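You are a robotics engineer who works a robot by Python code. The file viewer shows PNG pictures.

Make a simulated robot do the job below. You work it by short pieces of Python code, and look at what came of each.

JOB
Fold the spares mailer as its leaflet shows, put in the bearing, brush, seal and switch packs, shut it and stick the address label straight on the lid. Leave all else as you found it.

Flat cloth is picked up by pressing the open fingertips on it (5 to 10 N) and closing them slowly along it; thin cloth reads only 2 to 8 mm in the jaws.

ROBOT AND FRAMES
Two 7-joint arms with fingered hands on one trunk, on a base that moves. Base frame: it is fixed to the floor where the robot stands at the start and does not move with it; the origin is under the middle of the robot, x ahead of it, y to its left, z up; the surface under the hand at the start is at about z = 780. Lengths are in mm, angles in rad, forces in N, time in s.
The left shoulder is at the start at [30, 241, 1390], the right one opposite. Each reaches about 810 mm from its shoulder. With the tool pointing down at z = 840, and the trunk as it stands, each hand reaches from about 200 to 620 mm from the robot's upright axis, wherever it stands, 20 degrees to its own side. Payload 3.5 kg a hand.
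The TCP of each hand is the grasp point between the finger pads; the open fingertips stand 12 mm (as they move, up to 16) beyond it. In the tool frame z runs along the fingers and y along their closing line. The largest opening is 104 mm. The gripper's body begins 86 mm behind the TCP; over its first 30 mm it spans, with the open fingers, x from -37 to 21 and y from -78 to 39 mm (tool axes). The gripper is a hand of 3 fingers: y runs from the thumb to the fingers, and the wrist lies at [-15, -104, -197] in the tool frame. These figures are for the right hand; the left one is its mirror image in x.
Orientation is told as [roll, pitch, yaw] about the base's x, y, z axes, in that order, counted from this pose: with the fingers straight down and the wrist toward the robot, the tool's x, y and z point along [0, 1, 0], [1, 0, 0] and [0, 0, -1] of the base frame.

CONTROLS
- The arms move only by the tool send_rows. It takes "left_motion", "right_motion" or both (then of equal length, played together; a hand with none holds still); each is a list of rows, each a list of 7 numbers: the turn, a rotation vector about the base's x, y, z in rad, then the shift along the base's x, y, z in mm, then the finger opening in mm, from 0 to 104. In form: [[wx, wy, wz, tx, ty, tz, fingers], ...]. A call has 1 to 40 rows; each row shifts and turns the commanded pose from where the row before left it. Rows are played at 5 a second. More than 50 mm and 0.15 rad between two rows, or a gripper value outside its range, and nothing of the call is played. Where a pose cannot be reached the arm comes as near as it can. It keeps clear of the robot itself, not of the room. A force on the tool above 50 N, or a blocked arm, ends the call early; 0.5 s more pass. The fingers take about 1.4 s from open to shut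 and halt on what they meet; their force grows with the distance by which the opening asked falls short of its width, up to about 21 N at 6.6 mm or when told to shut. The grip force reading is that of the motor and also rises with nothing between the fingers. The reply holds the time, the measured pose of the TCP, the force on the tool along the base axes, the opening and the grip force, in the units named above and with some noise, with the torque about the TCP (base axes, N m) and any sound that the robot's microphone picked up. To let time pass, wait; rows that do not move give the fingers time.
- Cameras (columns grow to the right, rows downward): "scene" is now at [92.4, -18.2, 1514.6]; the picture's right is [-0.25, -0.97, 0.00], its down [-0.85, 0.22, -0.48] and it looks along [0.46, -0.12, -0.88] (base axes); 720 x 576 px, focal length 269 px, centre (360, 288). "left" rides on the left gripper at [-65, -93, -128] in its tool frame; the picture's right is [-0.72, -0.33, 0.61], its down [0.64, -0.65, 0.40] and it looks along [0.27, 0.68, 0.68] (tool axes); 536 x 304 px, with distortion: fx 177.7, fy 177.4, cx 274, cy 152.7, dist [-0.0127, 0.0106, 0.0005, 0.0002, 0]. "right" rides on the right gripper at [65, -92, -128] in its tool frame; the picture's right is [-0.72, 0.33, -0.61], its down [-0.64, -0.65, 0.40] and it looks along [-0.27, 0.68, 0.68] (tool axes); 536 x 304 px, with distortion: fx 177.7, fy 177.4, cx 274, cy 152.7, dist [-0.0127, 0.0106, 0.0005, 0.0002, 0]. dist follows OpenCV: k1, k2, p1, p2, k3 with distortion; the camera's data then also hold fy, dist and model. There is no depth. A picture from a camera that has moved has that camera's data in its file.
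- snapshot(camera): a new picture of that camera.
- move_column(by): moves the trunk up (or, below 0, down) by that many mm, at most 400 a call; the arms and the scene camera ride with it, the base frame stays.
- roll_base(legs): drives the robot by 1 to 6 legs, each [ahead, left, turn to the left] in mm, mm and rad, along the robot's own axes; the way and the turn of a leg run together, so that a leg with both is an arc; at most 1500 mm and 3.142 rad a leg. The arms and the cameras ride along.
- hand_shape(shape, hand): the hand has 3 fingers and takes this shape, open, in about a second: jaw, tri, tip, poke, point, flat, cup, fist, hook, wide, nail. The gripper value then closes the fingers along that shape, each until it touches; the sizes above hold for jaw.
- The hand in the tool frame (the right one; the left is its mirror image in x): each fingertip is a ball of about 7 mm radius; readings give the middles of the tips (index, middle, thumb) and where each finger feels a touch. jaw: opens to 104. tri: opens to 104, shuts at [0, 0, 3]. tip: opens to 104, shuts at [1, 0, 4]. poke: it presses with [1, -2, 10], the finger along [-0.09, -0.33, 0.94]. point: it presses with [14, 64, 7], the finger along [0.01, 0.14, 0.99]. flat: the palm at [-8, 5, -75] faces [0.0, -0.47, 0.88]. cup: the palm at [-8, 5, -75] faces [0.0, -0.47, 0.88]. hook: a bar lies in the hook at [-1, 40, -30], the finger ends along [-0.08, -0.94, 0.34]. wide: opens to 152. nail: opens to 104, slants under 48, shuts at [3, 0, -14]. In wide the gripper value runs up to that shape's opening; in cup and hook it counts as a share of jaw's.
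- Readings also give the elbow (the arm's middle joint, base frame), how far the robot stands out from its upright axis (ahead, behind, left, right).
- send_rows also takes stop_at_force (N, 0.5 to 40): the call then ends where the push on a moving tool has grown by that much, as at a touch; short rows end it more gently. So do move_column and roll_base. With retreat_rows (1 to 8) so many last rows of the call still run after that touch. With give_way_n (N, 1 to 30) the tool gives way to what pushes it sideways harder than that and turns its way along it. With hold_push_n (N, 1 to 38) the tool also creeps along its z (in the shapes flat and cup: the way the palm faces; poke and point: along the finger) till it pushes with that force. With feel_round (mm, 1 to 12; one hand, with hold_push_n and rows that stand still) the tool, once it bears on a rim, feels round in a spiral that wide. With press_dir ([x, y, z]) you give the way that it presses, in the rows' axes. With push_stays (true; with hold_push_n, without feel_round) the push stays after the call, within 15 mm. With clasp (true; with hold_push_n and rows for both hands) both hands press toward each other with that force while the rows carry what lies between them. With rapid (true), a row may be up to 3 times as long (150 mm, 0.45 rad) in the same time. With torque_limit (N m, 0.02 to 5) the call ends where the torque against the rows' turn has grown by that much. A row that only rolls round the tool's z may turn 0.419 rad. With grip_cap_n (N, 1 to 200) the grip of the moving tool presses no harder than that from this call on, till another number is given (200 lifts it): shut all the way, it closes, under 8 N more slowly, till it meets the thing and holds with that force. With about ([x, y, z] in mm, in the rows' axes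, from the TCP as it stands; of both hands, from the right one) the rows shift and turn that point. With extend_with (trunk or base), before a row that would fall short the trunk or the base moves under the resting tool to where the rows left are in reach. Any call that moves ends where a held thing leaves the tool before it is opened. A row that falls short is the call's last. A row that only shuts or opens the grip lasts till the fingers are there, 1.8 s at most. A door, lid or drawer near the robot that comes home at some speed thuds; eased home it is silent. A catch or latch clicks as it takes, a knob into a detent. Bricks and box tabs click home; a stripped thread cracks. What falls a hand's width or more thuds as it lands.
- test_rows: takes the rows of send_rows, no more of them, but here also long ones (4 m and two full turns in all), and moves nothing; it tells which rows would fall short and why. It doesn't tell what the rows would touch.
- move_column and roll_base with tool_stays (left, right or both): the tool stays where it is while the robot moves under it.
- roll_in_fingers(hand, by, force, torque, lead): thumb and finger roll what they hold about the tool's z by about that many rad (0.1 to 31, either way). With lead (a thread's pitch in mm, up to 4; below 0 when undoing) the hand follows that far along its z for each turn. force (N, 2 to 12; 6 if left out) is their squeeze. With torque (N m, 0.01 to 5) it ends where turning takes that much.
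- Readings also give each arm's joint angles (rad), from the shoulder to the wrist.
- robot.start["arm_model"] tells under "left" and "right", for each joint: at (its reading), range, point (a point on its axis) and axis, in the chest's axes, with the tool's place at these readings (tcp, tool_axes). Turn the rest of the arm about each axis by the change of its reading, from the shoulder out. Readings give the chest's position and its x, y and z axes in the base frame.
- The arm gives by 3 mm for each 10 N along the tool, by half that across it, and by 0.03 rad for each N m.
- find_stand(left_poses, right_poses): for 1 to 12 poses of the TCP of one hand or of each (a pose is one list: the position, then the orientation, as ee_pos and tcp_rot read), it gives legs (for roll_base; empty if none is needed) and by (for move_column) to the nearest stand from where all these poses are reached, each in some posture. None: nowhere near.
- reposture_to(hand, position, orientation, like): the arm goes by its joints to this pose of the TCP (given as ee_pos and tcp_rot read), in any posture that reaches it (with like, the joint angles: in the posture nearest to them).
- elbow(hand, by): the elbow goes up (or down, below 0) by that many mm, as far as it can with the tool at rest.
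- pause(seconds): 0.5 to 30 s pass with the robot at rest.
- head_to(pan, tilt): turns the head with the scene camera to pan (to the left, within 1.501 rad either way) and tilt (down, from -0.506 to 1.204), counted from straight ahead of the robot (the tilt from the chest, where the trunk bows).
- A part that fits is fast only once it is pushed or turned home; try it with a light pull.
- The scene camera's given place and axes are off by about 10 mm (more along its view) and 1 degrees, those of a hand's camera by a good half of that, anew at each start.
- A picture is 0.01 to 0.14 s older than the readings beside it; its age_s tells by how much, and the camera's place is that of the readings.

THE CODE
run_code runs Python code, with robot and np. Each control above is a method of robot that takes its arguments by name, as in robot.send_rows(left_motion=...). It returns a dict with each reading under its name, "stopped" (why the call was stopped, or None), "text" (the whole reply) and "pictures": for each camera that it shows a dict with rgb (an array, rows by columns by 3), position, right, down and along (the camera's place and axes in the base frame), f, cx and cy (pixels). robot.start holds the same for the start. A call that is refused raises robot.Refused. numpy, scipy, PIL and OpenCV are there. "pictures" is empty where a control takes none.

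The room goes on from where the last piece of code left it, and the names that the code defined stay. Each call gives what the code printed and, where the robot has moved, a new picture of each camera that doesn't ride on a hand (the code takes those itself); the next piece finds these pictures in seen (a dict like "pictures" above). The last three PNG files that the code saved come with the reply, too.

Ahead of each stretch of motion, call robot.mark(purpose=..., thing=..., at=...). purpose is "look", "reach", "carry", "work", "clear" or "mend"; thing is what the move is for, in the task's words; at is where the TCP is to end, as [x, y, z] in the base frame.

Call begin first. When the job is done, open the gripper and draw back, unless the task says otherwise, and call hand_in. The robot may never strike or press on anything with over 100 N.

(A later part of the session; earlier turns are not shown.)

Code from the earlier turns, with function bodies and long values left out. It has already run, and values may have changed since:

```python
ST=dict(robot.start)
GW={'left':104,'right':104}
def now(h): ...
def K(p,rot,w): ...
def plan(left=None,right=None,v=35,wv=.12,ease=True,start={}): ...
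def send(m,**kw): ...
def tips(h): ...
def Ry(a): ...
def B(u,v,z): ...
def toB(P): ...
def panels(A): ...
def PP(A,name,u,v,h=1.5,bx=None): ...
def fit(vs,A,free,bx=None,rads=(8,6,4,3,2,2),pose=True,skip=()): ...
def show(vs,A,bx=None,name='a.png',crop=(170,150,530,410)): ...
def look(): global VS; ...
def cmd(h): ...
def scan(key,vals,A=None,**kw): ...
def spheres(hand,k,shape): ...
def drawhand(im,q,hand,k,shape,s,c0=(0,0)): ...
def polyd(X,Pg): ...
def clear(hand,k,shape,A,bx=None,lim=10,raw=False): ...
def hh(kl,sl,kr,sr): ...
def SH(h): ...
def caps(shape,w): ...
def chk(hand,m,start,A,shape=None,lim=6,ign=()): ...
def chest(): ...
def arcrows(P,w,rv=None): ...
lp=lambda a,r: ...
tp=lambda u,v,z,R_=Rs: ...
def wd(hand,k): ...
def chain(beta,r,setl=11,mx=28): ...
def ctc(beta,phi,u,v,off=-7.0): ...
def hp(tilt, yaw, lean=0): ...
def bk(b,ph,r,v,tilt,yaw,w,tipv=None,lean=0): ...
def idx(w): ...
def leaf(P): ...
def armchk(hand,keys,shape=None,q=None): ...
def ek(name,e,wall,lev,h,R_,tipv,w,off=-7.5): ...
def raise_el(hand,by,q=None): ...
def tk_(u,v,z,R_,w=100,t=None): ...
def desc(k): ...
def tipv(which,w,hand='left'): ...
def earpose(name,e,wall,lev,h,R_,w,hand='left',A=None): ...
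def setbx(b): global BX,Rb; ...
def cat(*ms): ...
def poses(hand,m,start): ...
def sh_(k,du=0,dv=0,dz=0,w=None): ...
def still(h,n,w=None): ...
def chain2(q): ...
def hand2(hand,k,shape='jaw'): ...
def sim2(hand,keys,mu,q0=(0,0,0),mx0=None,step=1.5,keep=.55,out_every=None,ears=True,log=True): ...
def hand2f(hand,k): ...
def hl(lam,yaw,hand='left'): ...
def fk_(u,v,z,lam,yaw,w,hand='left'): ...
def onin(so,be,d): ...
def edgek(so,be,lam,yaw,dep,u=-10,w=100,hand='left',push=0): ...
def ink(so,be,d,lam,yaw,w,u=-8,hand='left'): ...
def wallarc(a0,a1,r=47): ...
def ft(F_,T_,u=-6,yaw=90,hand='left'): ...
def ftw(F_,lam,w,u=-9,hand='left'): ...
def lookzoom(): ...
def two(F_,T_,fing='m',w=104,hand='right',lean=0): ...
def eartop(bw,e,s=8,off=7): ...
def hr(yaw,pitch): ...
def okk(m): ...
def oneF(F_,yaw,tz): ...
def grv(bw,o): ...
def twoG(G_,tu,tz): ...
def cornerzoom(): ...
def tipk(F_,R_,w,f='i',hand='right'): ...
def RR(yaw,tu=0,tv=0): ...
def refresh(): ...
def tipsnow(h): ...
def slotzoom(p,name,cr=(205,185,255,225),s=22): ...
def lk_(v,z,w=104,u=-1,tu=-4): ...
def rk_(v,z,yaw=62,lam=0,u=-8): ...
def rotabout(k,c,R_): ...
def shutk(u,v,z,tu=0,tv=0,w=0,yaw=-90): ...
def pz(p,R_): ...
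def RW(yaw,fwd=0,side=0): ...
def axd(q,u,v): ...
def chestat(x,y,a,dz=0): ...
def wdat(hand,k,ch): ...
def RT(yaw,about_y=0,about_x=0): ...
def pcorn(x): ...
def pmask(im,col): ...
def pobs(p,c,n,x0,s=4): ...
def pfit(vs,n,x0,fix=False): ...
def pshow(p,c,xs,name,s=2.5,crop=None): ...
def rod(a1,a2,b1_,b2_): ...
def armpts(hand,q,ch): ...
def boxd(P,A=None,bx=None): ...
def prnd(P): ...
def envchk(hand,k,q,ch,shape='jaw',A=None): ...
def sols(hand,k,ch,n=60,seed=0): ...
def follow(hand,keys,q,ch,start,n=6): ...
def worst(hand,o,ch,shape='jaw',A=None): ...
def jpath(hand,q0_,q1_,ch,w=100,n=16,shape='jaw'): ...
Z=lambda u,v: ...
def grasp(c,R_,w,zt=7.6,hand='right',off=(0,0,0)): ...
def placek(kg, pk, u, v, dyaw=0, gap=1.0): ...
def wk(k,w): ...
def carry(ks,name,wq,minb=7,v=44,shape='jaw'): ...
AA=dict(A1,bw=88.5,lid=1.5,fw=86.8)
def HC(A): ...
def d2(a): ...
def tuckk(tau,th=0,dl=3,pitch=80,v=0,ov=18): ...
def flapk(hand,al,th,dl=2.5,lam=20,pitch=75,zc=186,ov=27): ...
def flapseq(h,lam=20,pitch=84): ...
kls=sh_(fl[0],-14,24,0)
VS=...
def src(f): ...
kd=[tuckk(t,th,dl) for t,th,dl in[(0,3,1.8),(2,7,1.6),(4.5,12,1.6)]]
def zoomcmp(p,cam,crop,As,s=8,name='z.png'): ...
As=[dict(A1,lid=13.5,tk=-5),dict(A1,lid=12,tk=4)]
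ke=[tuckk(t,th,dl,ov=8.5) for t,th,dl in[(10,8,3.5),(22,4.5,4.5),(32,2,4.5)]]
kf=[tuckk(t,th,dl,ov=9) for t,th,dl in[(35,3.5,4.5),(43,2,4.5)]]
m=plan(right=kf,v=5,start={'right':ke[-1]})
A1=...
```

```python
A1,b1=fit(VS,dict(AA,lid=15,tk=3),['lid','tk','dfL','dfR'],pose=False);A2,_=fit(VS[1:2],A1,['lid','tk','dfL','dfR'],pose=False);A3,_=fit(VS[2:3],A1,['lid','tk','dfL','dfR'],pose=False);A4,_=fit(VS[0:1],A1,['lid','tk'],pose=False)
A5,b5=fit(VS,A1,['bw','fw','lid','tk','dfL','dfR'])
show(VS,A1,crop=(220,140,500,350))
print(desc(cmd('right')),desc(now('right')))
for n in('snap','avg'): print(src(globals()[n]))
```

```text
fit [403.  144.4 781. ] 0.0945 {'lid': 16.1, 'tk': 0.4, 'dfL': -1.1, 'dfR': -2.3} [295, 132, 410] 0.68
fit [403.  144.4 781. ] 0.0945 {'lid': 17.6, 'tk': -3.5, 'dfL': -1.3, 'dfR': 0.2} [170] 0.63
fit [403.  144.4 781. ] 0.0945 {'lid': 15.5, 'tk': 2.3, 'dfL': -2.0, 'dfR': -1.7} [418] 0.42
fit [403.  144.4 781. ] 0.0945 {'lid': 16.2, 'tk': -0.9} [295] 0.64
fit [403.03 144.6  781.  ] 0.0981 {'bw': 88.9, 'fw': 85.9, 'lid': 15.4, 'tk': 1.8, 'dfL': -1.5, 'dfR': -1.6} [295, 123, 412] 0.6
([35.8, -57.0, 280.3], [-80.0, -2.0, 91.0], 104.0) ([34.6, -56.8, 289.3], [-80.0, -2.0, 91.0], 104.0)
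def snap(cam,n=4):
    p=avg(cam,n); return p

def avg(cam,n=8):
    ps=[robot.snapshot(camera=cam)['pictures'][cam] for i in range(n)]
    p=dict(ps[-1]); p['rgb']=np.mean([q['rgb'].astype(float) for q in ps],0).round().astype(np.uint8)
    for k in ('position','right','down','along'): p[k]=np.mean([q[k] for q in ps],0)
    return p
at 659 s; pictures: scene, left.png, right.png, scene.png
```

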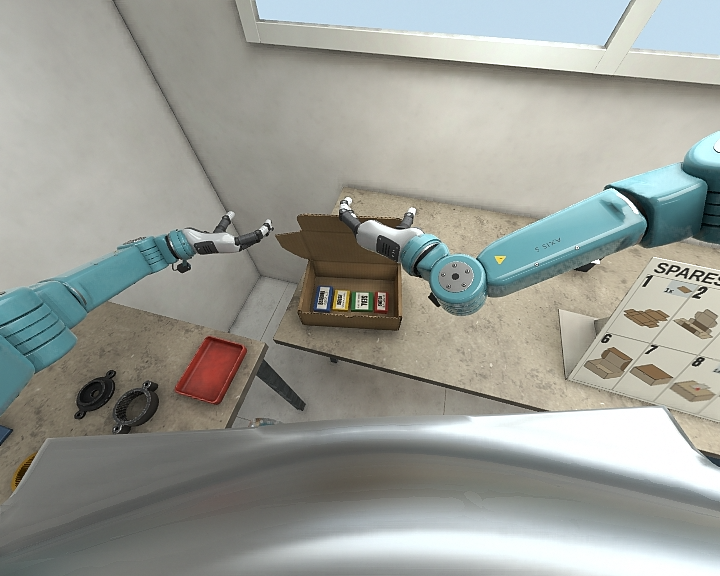

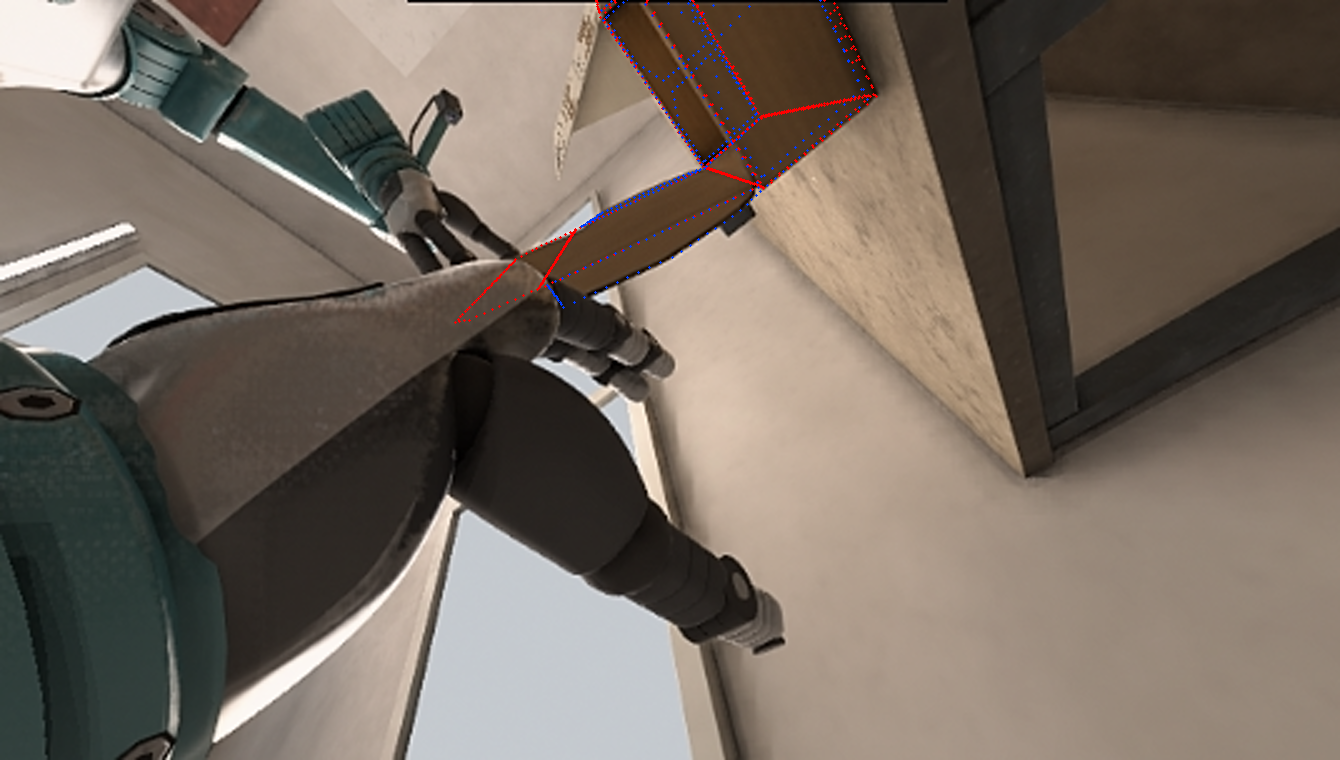

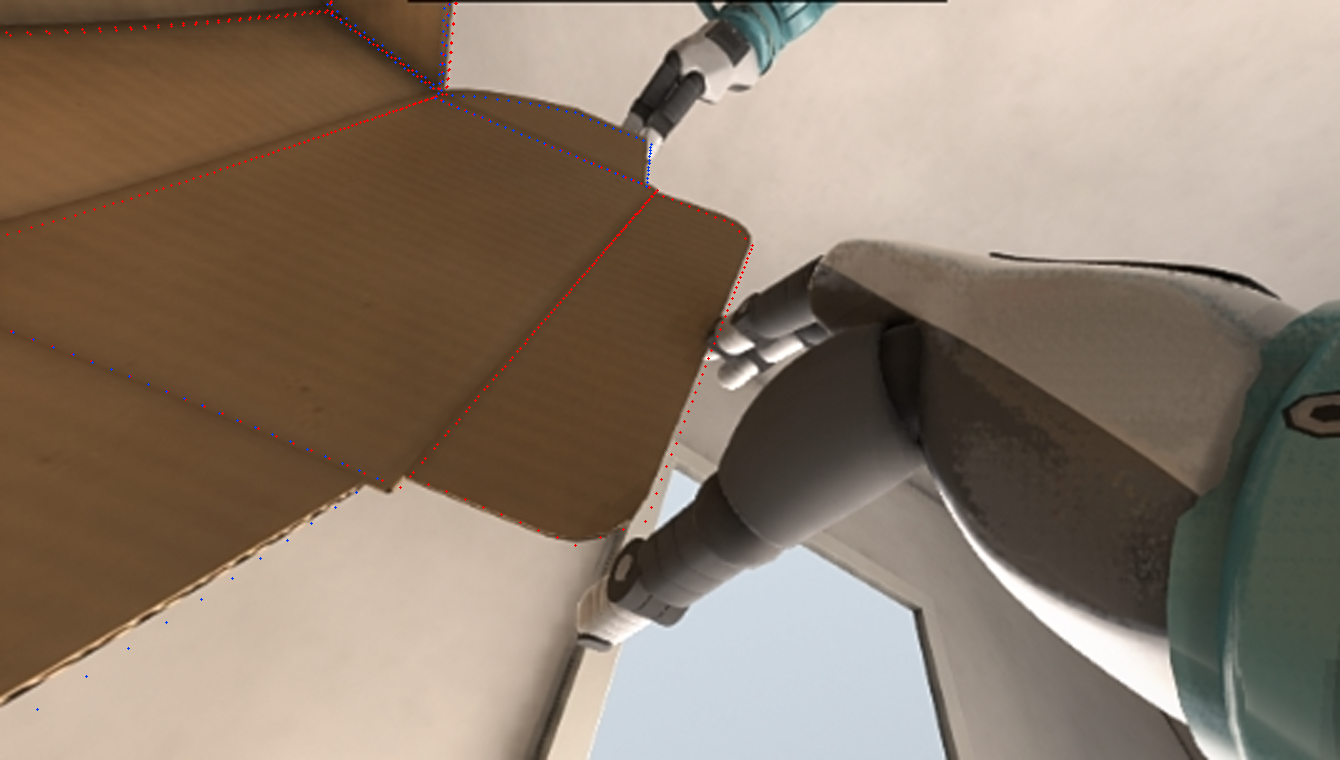

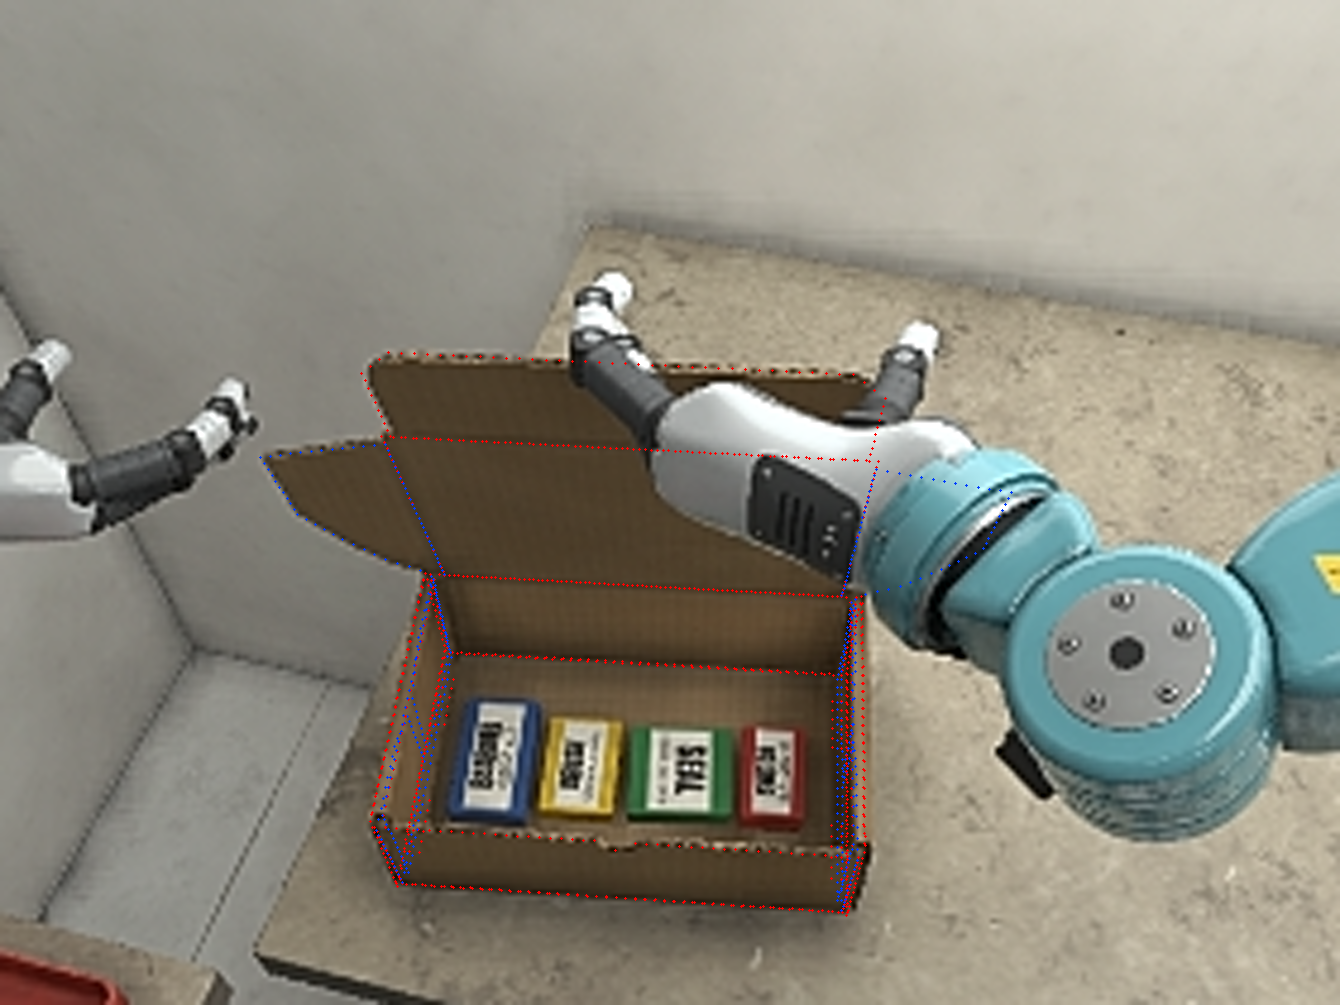

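```python
Ac=dict(AA,lid=15.8,tk=1.5)
kl0=cmd('left');print('left cmd',desc(kl0),desc(kls),toB(tips('left')).round(1),ST['left_fingertips'])
for dl in(0,10,13): print(dl,desc(tuckk(1.5,14.0,dl,ov=11.3)))
print('cmd right',desc(kf[-1]))
Rl=kls[1]
def fulc(th,v=126,r=116,gap=0):
    A_=dict(Ac,lid=th+1.5);P_=PP(A_,'dfL',149.2+r,v,3+7)
    T_=np.array(ST['left_fingertips'])[:2]@Rl.T;i=np.argmax(T_[:,2]);k=K(P_-T_[i],Rl,100)
    for it in range(3):
        d=clear('left',k,'jaw',A_,lim=99)['dfL'][0];k=sh_(k,d-gap,0,0)
    return k
kF=fulc(13);print(desc(kF),clear('left',kF,'jaw',Ac,lim=40),wd('left',kF))
k1=K(B(toB(kF[0])[0]-8,toB(kls[0])[1]-5,toB(kF[0])[2]),Rl,100);k1a=K(B(70,toB(kls[0])[1]+2,176),Rl,100)
k2=sh_(kF,-18,35,0);k3=sh_(kF,-12,5,0)
lp=[k1a,k1,k2,k3,kF]
for k in lp: print(desc(k),clear('left',k,'jaw',Ac,lim=30),wd('left',k))
ml=plan(left=lp,v=22,start={'left':kl0});okk(ml);chk('left',ml,kl0,Ac,'jaw',lim=8)
kg=[tuckk(t,th,dl,ov=ov) for t,th,dl,ov in[(12,13,11,11.3),(25,12.5,9,11.3),(40,12,7,11.3),(58,11,6,11.3),(76,10,5,12),(93,10,5,13.5),(110,10,5,15)]]
for k,t in zip(kg,(12,25,40,58,76,93,110)): print(desc(k),wd('right',k),hh(kF,'jaw',k,'jaw'),clear('right',k,'jaw',dict(Ac,lid=12,tk=t),lim=25),clear('left',kF,'jaw',dict(Ac,lid=14.5,tk=t),lim=25))
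mr=plan(right=kg,v=9,start={'right':kf[-1]});okk(mr)
```

```text
left cmd ([110.4, 255.4, 170.1], [84.0, -2.0, -110.0], 100.0) ([110.2, 255.3, 170.7], [84.0, -2.0, -110.0], 104.0) [[ 92.6 201.4 166.3]
 [ 94.9 200.  183. ]
 [131.6 308.  168.3]] [[-5.7, 56.1, 2.5], [11.1, 57.2, 3.4], [0.2, -57.3, 2.3]]
0 ([34.2, -59.0, 297.1], [-80.0, -0.0, 90.0], 104.0)
10 ([36.1, -59.0, 287.3], [-80.0, -0.0, 90.0], 104.0)
13 ([36.7, -59.0, 284.3], [-80.0, -0.0, 90.0], 104.0)
cmd right ([35.5, -59.0, 281.3], [-80.0, -0.0, 90.0], 104.0)
([58.8, 181.1, 172.8], [84.0, -2.0, -110.0], 100.0) {'lid': (9.2, [11, 57, 4]), 'tk': (30.6, [12, 60, -3]), 'dfL': (-2.6, [11, 57, 4])} 500.0
([70.0, 257.3, 176.0], [84.0, -2.0, -110.0], 100.0) {'dfL': (20.9, [12, 60, -3])} 536.5
([50.8, 250.3, 172.8], [84.0, -2.0, -110.0], 100.0) {'dfL': (18.3, [11, 57, 4])} 521.8
([40.8, 216.1, 172.8], [84.0, -2.0, -110.0], 100.0) {'dfL': (15.7, [11, 57, 4])} 500.2
([46.8, 186.1, 172.8], [84.0, -2.0, -110.0], 100.0) {'lid': (19.2, [11, 57, 4]), 'dfL': (9.1, [11, 57, 4])} 493.0
([58.8, 181.1, 172.8], [84.0, -2.0, -110.0], 100.0) {'lid': (9.2, [11, 57, 4]), 'dfL': (-2.6, [11, 57, 4])} 500.0
8 rows: every row is in reach
  row 6 left {'dfL': (5.8, [11, 57, 4])}
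  row 7 left {'dfL': (-2.6, [11, 57, 4])}
([30.2, -59.0, 283.8], [-80.0, -0.0, 90.0], 104.0) 318.0 139.3 {'tk': (-5.8, [6, 60, -4])} {'lid': (10.1, [11, 57, 4]), 'dfL': (0.0, [11, 57, 4])}
([18.9, -59.0, 278.9], [-80.0, -0.0, 90.0], 104.0) 312.6 137.5 {'tk': (-7.8, [6, 60, -4])} {'lid': (10.1, [11, 57, 4]), 'dfL': (0.0, [11, 57, 4])}
([7.7, -59.0, 269.6], [-80.0, -0.0, 90.0], 104.0) 310.2 133.6 {'tk': (-6.9, [6, 60, -4])} {'lid': (10.1, [11, 57, 4]), 'dfL': (0.0, [11, 57, 4])}
([0.2, -59.0, 254.2], [-80.0, -0.0, 90.0], 104.0) 314.6 127.6 {'tk': (-5.6, [7, 61, -12])} {'lid': (10.1, [11, 57, 4]), 'dfL': (0.0, [11, 57, 4])}
([-2.2, -59.0, 236.3], [-80.0, -0.0, 90.0], 104.0) 324.6 121.5 {'tk': (-3.5, [6, 59, 3])} {'lid': (10.1, [11, 57, 4]), 'dfL': (0.0, [11, 57, 4])}
([-1.8, -59.0, 220.3], [-80.0, -0.0, 90.0], 104.0) 335.7 117.4 {'tk': (-4.2, [6, 59, 3])} {'lid': (10.1, [11, 57, 4]), 'tk': (23.1, [13, 63, -40]), 'dfL': (0.0, [11, 57, 4])}
([3.0, -59.0, 205.5], [-80.0, -0.0, 90.0], 104.0) 349.0 114.4 {'tk': (-4.7, [6, 59, 3])} {'lid': (10.1, [11, 57, 4]), 'tk': (17.9, [12, 63, -18]), 'dfL': (0.0, [11, 57, 4])}
13 rows: every row is in reach
at 662 s; pictures: scene
```

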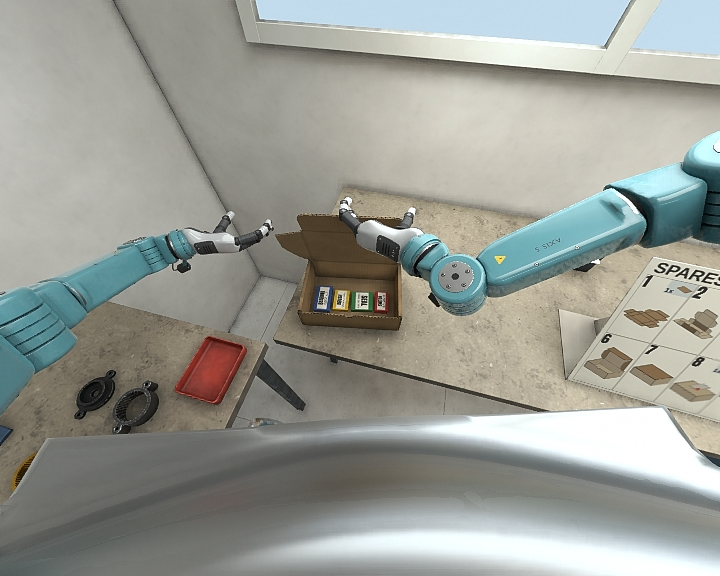

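```python
GW['left']=100
robot.mark(purpose='reach',thing='mailer lid',at=kF[0].tolist())
send(ml,stop_at_force=8) if False else send(ml)
mr=plan(right=kg[:3],v=8,start={'right':kf[-1]})
if ST.get('stopped') is None and okk(mr):
    robot.mark(purpose='work',thing='mailer tuck flap',at=kg[2][0].tolist())
    send(mr)
    look();A1,b1=fit(VS,dict(AA,lid=13.5,tk=38),['lid','tk','dfL','dfR'],pose=False);show(VS,A1,crop=(220,140,500,350))
```

```text
t 665.1 stopped: None
  left [441.5, 330.5, 955.0] [1.475, -0.035, -1.824] F [-0.4, 0.7, -0.5] T [-0.02, -0.02, -0.01] w 93.6 g 0.0
  right [440.9, 91.3, 1070.4] [-1.405, -0.033, 1.678] F [-3.8, -2.8, 16.1] T [0.81, 0.27, 0.18] w 104.0 g 0.0
  > left_touch: [-, [16.1, 58.3, 12.1], -]
  > right_touch: [[11.0, 54.9, -8.1], -, -]
  > left joints allow a turn about the tool's z of: [1.222, -3.84]
6 rows: every row is in reach
t 667.6 stopped: None
  left [442.8, 331.2, 955.8] [1.473, -0.035, -1.824] F [0.1, 0.4, -0.3] T [0.01, -0.01, 0.01] w 93.9 g 0.0
  right [414.9, 88.6, 1055.0] [-1.397, -0.02, 1.67] F [-2.7, 1.2, 8.0] T [0.41, 0.14, 0.11] w 104.0 g 0.1
  > left_touch: [-, [16.0, 59.0, 11.1], -]
  > right_touch: [[11.4, 53.5, -10.3], -, -]
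  > right joints allow a turn about the tool's z of: [3.316, -2.967]
fit [403.  144.4 781. ] 0.0945 {'lid': 14.4, 'tk': 37.1, 'dfL': -14.2, 'dfR': 4.0} [162, 100, 175] 0.84
at 668 s; pictures: scene, left.png, right.png, scene.png
```

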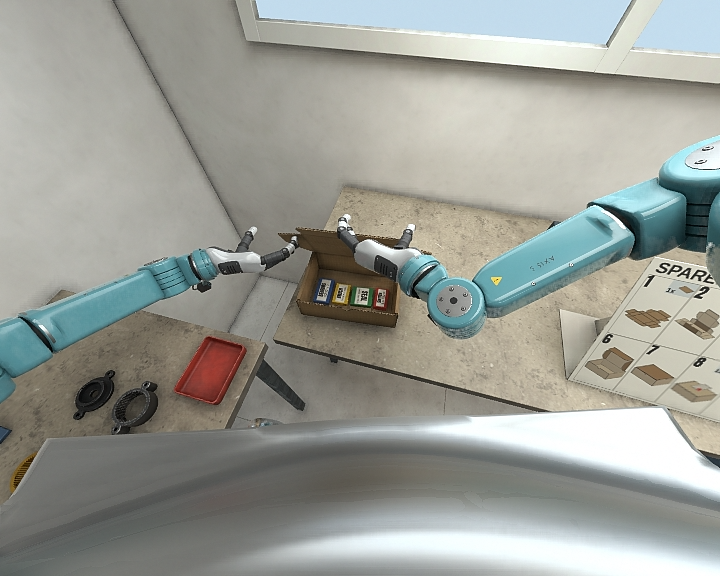

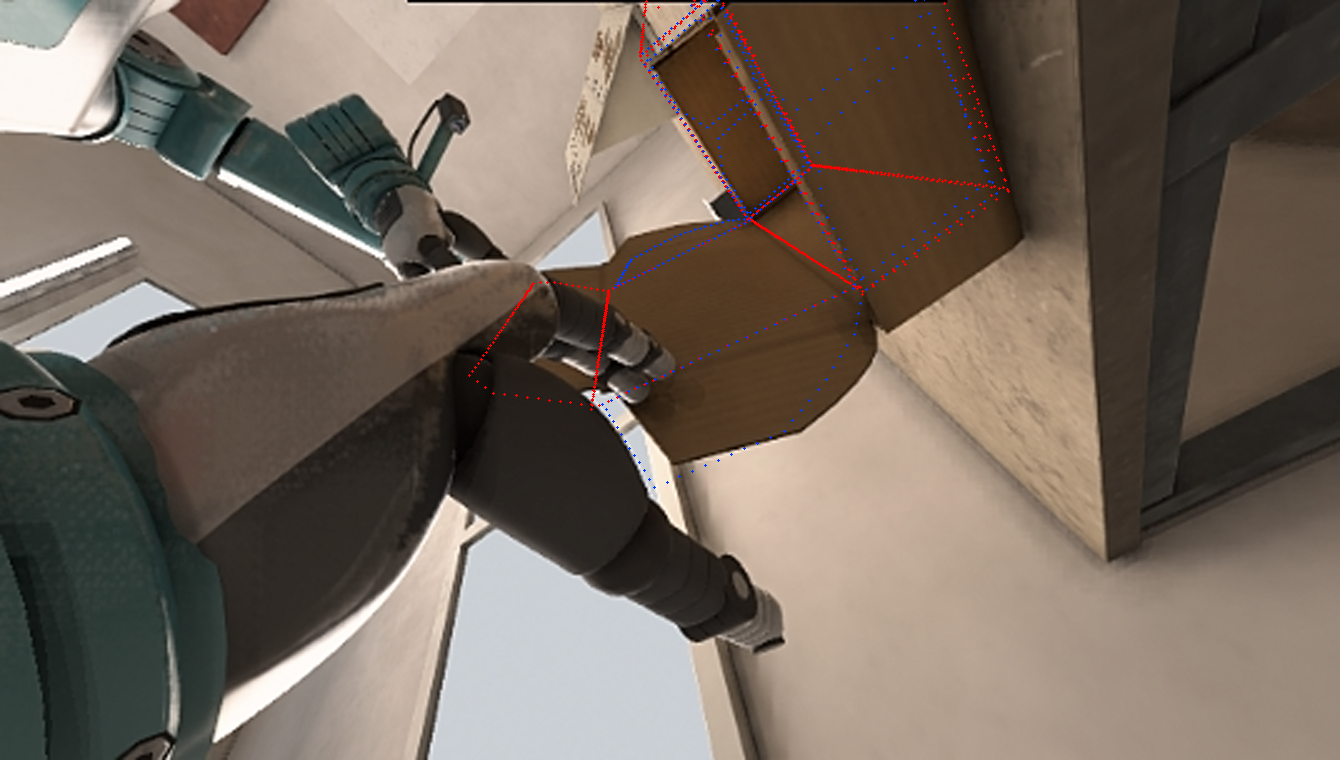

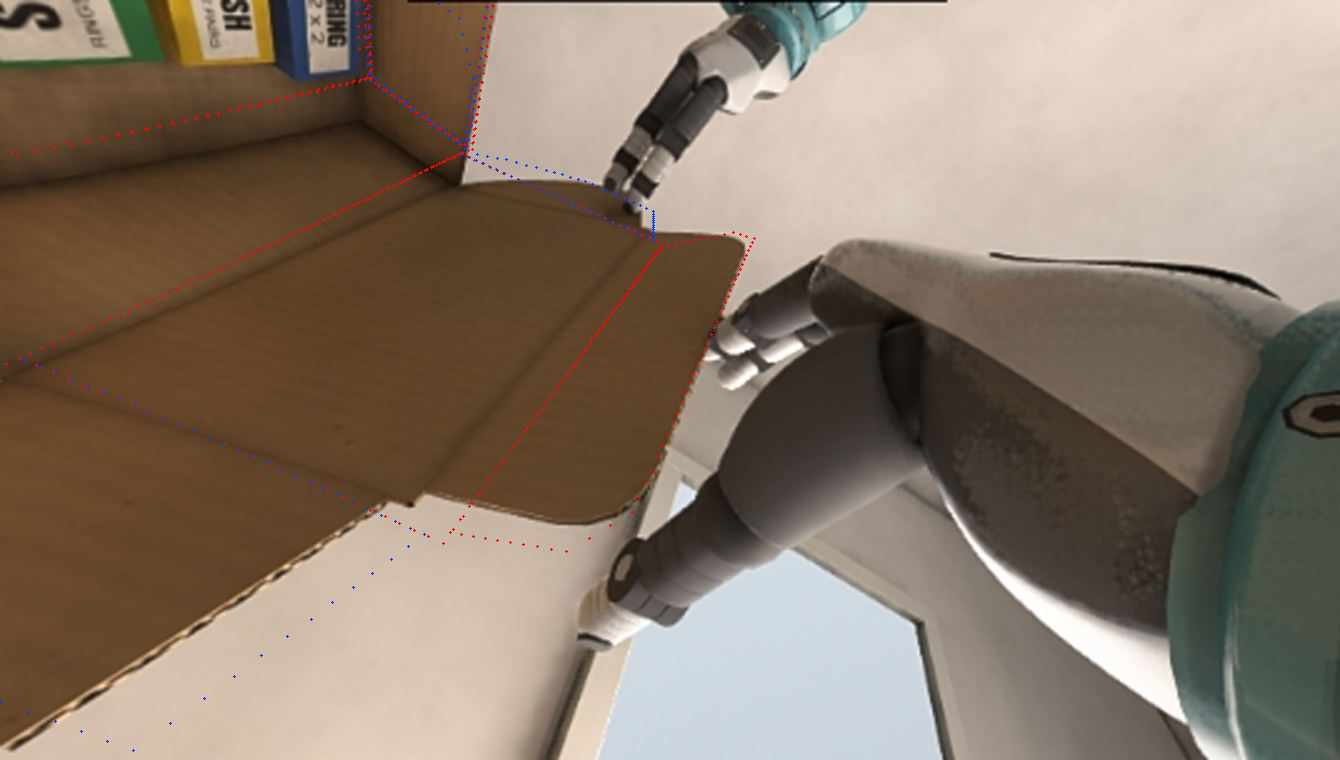

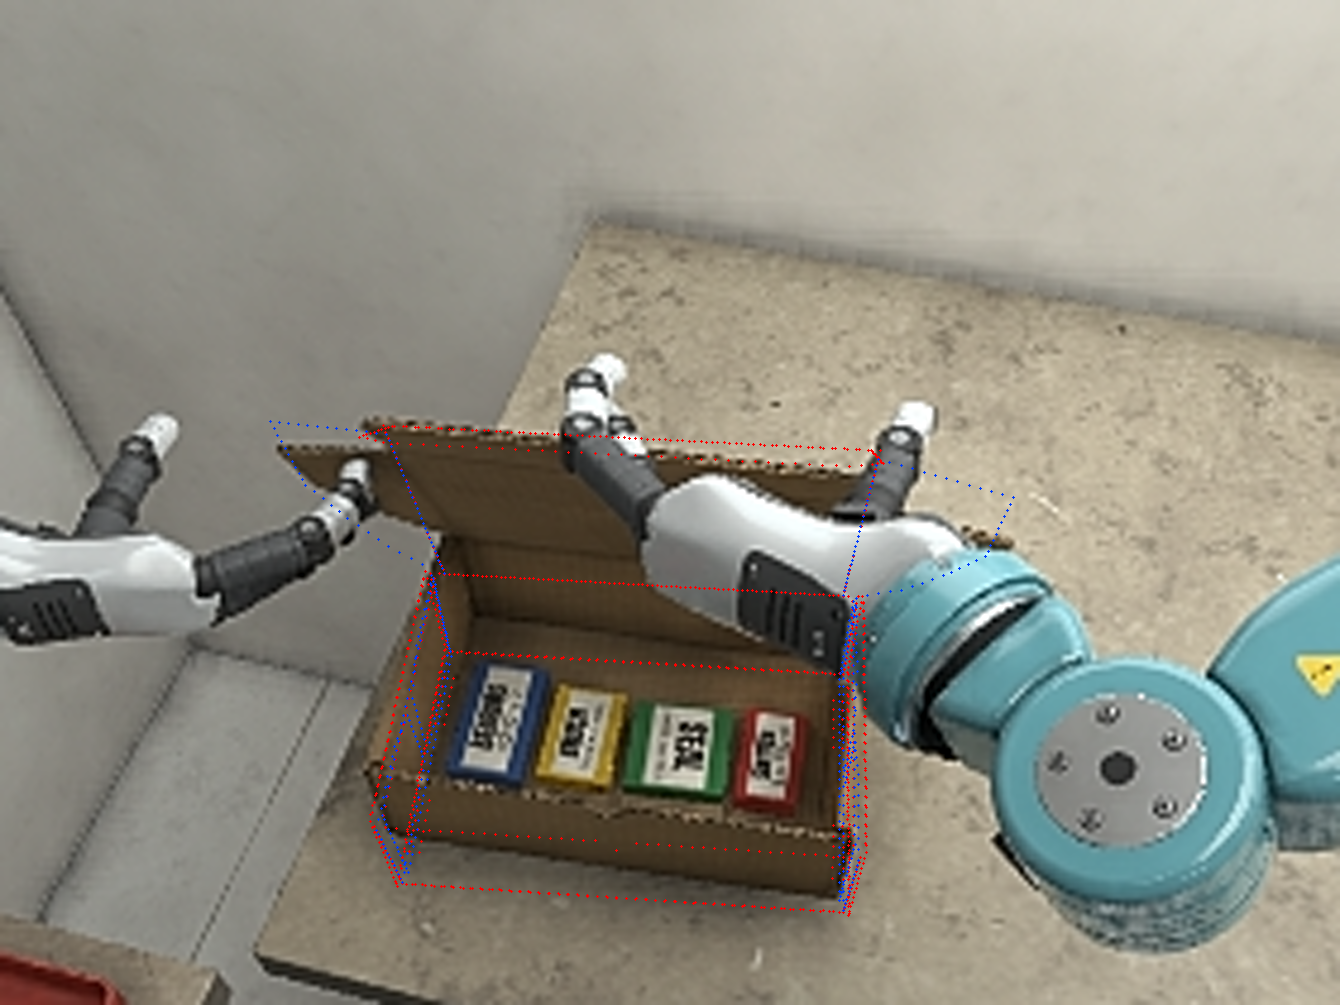

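```python
_panels0=globals().get('_panels0',panels)
def panels(A):
    o=_panels0(A);t=A.get('tilt',0)
    if not t: return o
    R_=Ry(np.radians(t));p=np.array([77.8,0,0]);T=np.eye(4);T[:3,:3]=R_;T[:3,3]=p-R_@p
    return {k:(T@v[0],v[1]) for k,v in o.items()}
b0=dict(c=np.array([420.,146,781]),yaw=0.03)
for t0 in (0,3,6):
    A1,b1=fit(VS,dict(AA,lid=22+t0,tk=22,tilt=t0),['lid','tk','dfL','dfR','tilt'],bx=dict(b0,c=b0['c']-[t0*.8,0,0]),rads=(12,10,8,6,4,3,2,2))
show(VS,A1,b1,crop=(220,140,500,350))
```

```text
fit [420.23 147.12 781.  ] 0.0074 {'lid': 27.8, 'tk': 5.2, 'dfL': -3.3, 'dfR': 720.0, 'tilt': 0.3} [297, 240, 314] 0.74
fit [420.22 147.12 781.  ] 0.0074 {'lid': 27.9, 'tk': 5.0, 'dfL': -3.3, 'dfR': -0.0, 'tilt': 0.3} [300, 243, 314] 0.76
fit [420.24 147.12 781.  ] 0.0074 {'lid': 27.8, 'tk': 5.2, 'dfL': -3.3, 'dfR': 0.0, 'tilt': 0.3} [297, 241, 314] 0.74
at 668 s; pictures: left.png, right.png, scene.png
```

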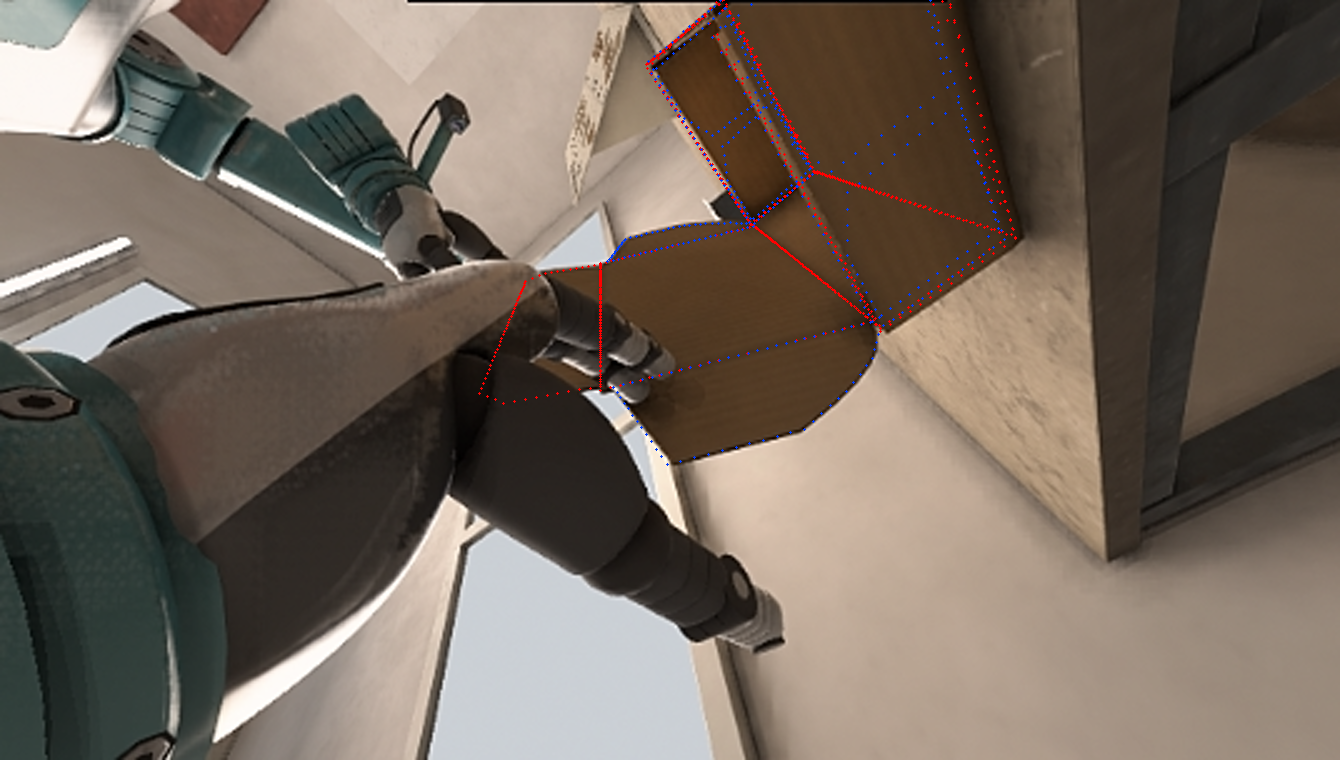

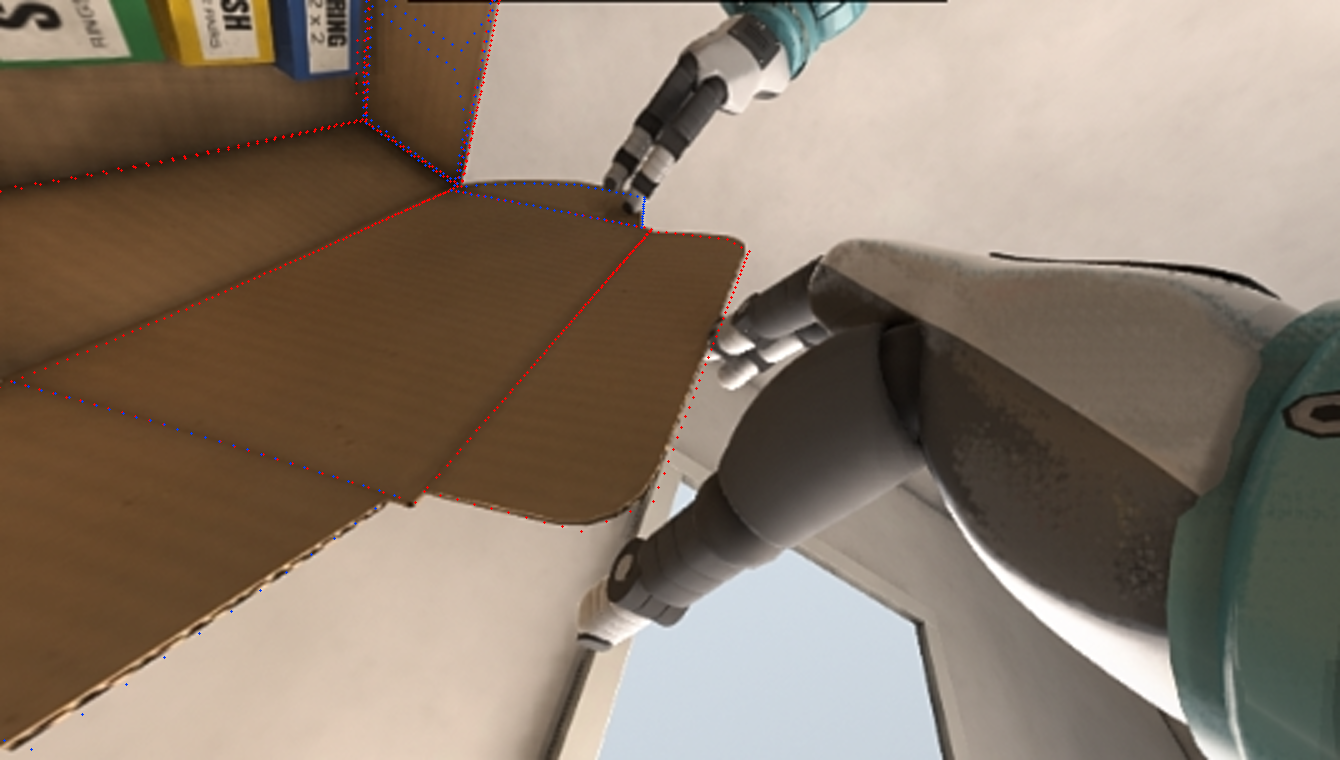

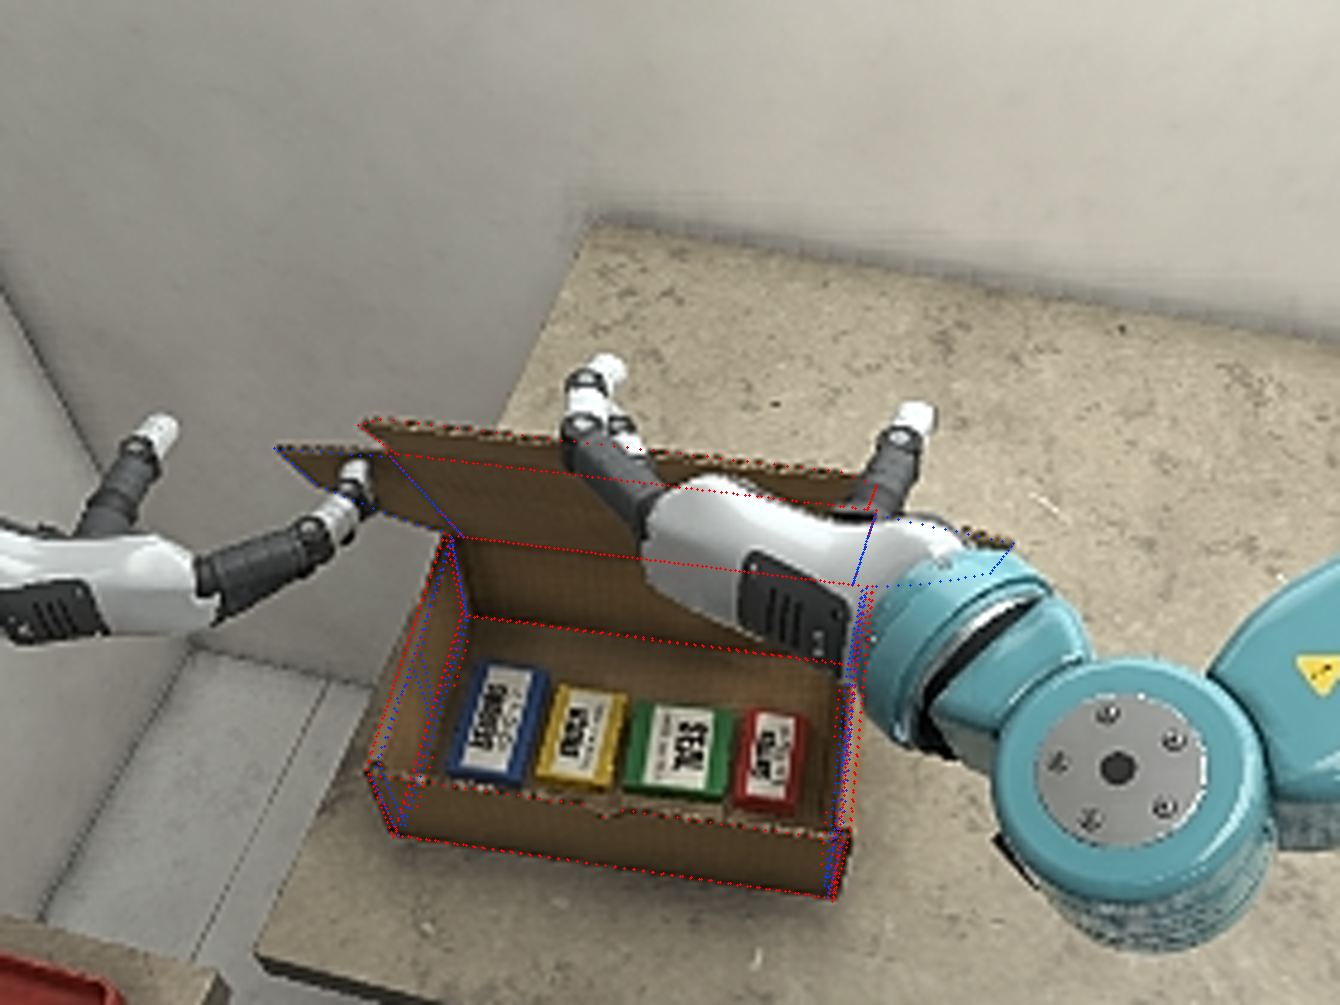

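```python
setbx(b1);AA=dict(AA,lid=27.8,tk=5.2,dfL=-1.5,dfR=-1.5,tilt=0)
kR=kg[2];print('right cmd',desc(kR),'meas',desc(now('right')))
pc=now('right');cpt=toB(pc[0]+pc[1]@np.array([11.4,53.5,-10.3]));print('contact',cpt.round(1),'model edge',toB(PP(AA,'tk',366,cpt[1],0)).round(1))
print('cmd tip',toB(kR[0]+kR[1]@tipv('i',104,'right')).round(1))
def tk2(tau,th,dn,pitch=80,v=0,ov=14,yaw=0):
    H=HC(AA);C=H+149.8*d2(90+th);a=90+th+tau;n=d2(a-90);ax=d2(pitch-90);up=d2(pitch)
    if th+tau<=pitch+2: F=C+66*d2(a)+1.5*n+ov*ax+8.4*up-dn*up
    else: F=C+(66-ov)*d2(a)+(9-dn)*n
    return tipk((F[0],v,F[1]),RR(90,-pitch,yaw),104,'i','right')
for dn in(0,8): k=tk2(5.2,26.3,dn);print(dn,toB(k[0]+k[1]@tipv('i',104,'right')).round(1))
print('left',desc(kF),toB(tips('left')).round(1))
```

```text
right cmd ([-4.4, -60.7, 269.6], [-80.0, 0.0, 95.0], 104.0) meas ([-5.8, -58.5, 274.0], [-80.0, -1.0, 95.0], 104.0)
contact [-22.8  -6.1 265.6] model edge [-21.9  -6.1 266.6]
cmd tip [ -7.2  -1.7 263.1]
0 [ -6.1  -0.  271.6]
8 [ -7.5   0.  263.7]
left ([25.5, 183.0, 172.8], [84.0, -2.0, -105.0], 100.0) [[ 11.3 129.  170.8]
 [ 13.6 127.9 187.5]
 [ 40.9 238.6 172.8]]
at 668 s; pictures: none, as the robot has not moved
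```

```python
def AL(th,tau,**kw): return dict(AA,lid=th+1.5,tk=tau,**kw)
TL=np.array([[-5.7,56.1,2.5],[11.1,57.2,3.4]])
def fulc2(th,v=12,r=131,gap=0,pitch=88,lam=20):
    R_=RR(-90,-pitch,lam);A_=AL(th,5);P_=PP(A_,'lid',149.2+r,v,3+7);k=K(P_-R_@TL[1],R_,100)
    for it in range(3):
        d=clear('left',k,'jaw',A_,lim=99)['lid'][0];k=K(k[0]-(d-gap)*(PP(A_,'lid',200,0,1)-PP(A_,'lid',200,0,0)),R_,100)
    return k
kF2=fulc2(22.5);print(desc(kF2),wd('left',kF2),clear('left',kF2,'jaw',AL(23,4),lim=40))
lp=[fulc2(26.3,112,116,6,85,17),fulc2(24.5,70,126,10,87,20),fulc2(23,22,131,8),kF2]
ra=[tk2(4,25,5,yaw=-3.5),tk2(3.5,23.5,3.8,yaw=-1.5),tk2(3.5,23,3.5)]
for k in lp: print(desc(k),wd('left',k))
m1=plan(left=lp,right=ra,v=20,start={'left':kF,'right':kR});okk(m1)
chk('left',m1,kF,lambda i:AL(26.3-3.3*min(1,(i+1)/6),4),'jaw',lim=12)
sq=[(10,23.5,4.5,80),(20,23.5,4.5,81),(33,23.5,4.8,83),(47,23.5,5,86),(60,23.5,5,88)]
rb=[tk2(t,th,dn,p) for t,th,dn,p in sq]
for k,(t,th,_,_) in zip(rb,sq): print(desc(k),wd('right',k),hh(kF2,'jaw',k,'jaw'),clear('right',k,'jaw',AL(th,t),lim=25),clear('left',kF2,'jaw',AL(th,t),lim=25))
m2=plan(right=rb,v=9,start={'right':ra[-1]});okk(cat(m1,m2))
```

```text
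([35.7, 66.9, 180.3], [88.0, -1.0, -110.0], 100.0) 485.8 {'lid': (-1.2, [11, 57, 4]), 'tk': (11.9, [11, 57, 4]), 'dfL': (-10.3, [-2, -53, -22])}
([26.1, 167.7, 159.6], [85.0, -1.0, -107.0], 100.0) 507.6
([24.4, 124.9, 169.2], [87.0, -1.0, -110.0], 100.0) 497.7
([27.3, 76.9, 176.7], [88.0, -1.0, -110.0], 100.0) 483.8
([35.7, 66.9, 180.3], [88.0, -1.0, -110.0], 100.0) 485.8
8 rows: every row is in reach
  row 0 left {'lid': (7.8, [11, 57, 4]), 'dfL': (4.2, [11, 57, 4])}
  row 1 left {'lid': (8.4, [11, 57, 4]), 'dfL': (8.9, [11, 57, 4])}
  row 2 left {'lid': (9.7, [11, 57, 4])}
  row 3 left {'lid': (10.8, [11, 57, 4]), 'dfL': (-3.2, [0, -57, -4])}
  row 4 left {'lid': (10.8, [11, 57, 4]), 'dfL': (-7.0, [0, -57, -4])}
  row 5 left {'lid': (10.0, [11, 57, 4]), 'dfL': (-8.0, [-1, -55, -10])}
  row 6 left {'lid': (4.8, [11, 57, 4]), 'dfL': (-8.0, [-2, -54, -16])}
  row 7 left {'lid': (-1.2, [11, 57, 4]), 'tk': (11.9, [11, 57, 4]), 'dfL': (-10.3, [-2, -53, -22])}
([-4.6, -59.0, 275.5], [-80.0, -0.0, 90.0], 104.0) 308.5 61.4 {'tk': (-5.8, [7, 61, -12])} {'lid': (-2.3, [11, 57, 4]), 'tk': (11.5, [11, 57, 4]), 'dfL': (-11.3, [-2, -53, -22])}
([-13.9, -59.0, 268.8], [-81.0, -0.0, 90.0], 104.0) 308.4 54.7 {'tk': (-5.5, [7, 61, -12])} {'lid': (-2.3, [11, 57, 4]), 'tk': (11.5, [11, 57, 4]), 'dfL': (-11.3, [-2, -53, -22])}
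([-24.1, -59.0, 257.7], [-83.0, -0.0, 90.0], 104.0) 313.2 43.9 {'tk': (-5.5, [7, 61, -12])} {'lid': (-2.3, [11, 57, 4]), 'tk': (11.5, [11, 57, 4]), 'dfL': (-11.3, [-2, -53, -22])}
([-32.1, -59.0, 243.8], [-86.0, -0.0, 90.0], 104.0) 324.6 31.8 {'tk': (-5.4, [7, 61, -12])} {'lid': (-2.3, [11, 57, 4]), 'tk': (11.5, [11, 57, 4]), 'dfL': (-11.3, [-2, -53, -22])}
([-36.1, -59.0, 229.7], [-88.0, -0.0, 90.0], 104.0) 337.4 20.9 {'tk': (-5.2, [7, 61, -12])} {'lid': (-2.3, [11, 57, 4]), 'tk': (3.0, [17, 10, -93]), 'dfL': (-11.3, [-2, -53, -22])}
17 rows: every row is in reach
at 668 s; pictures: scene
```

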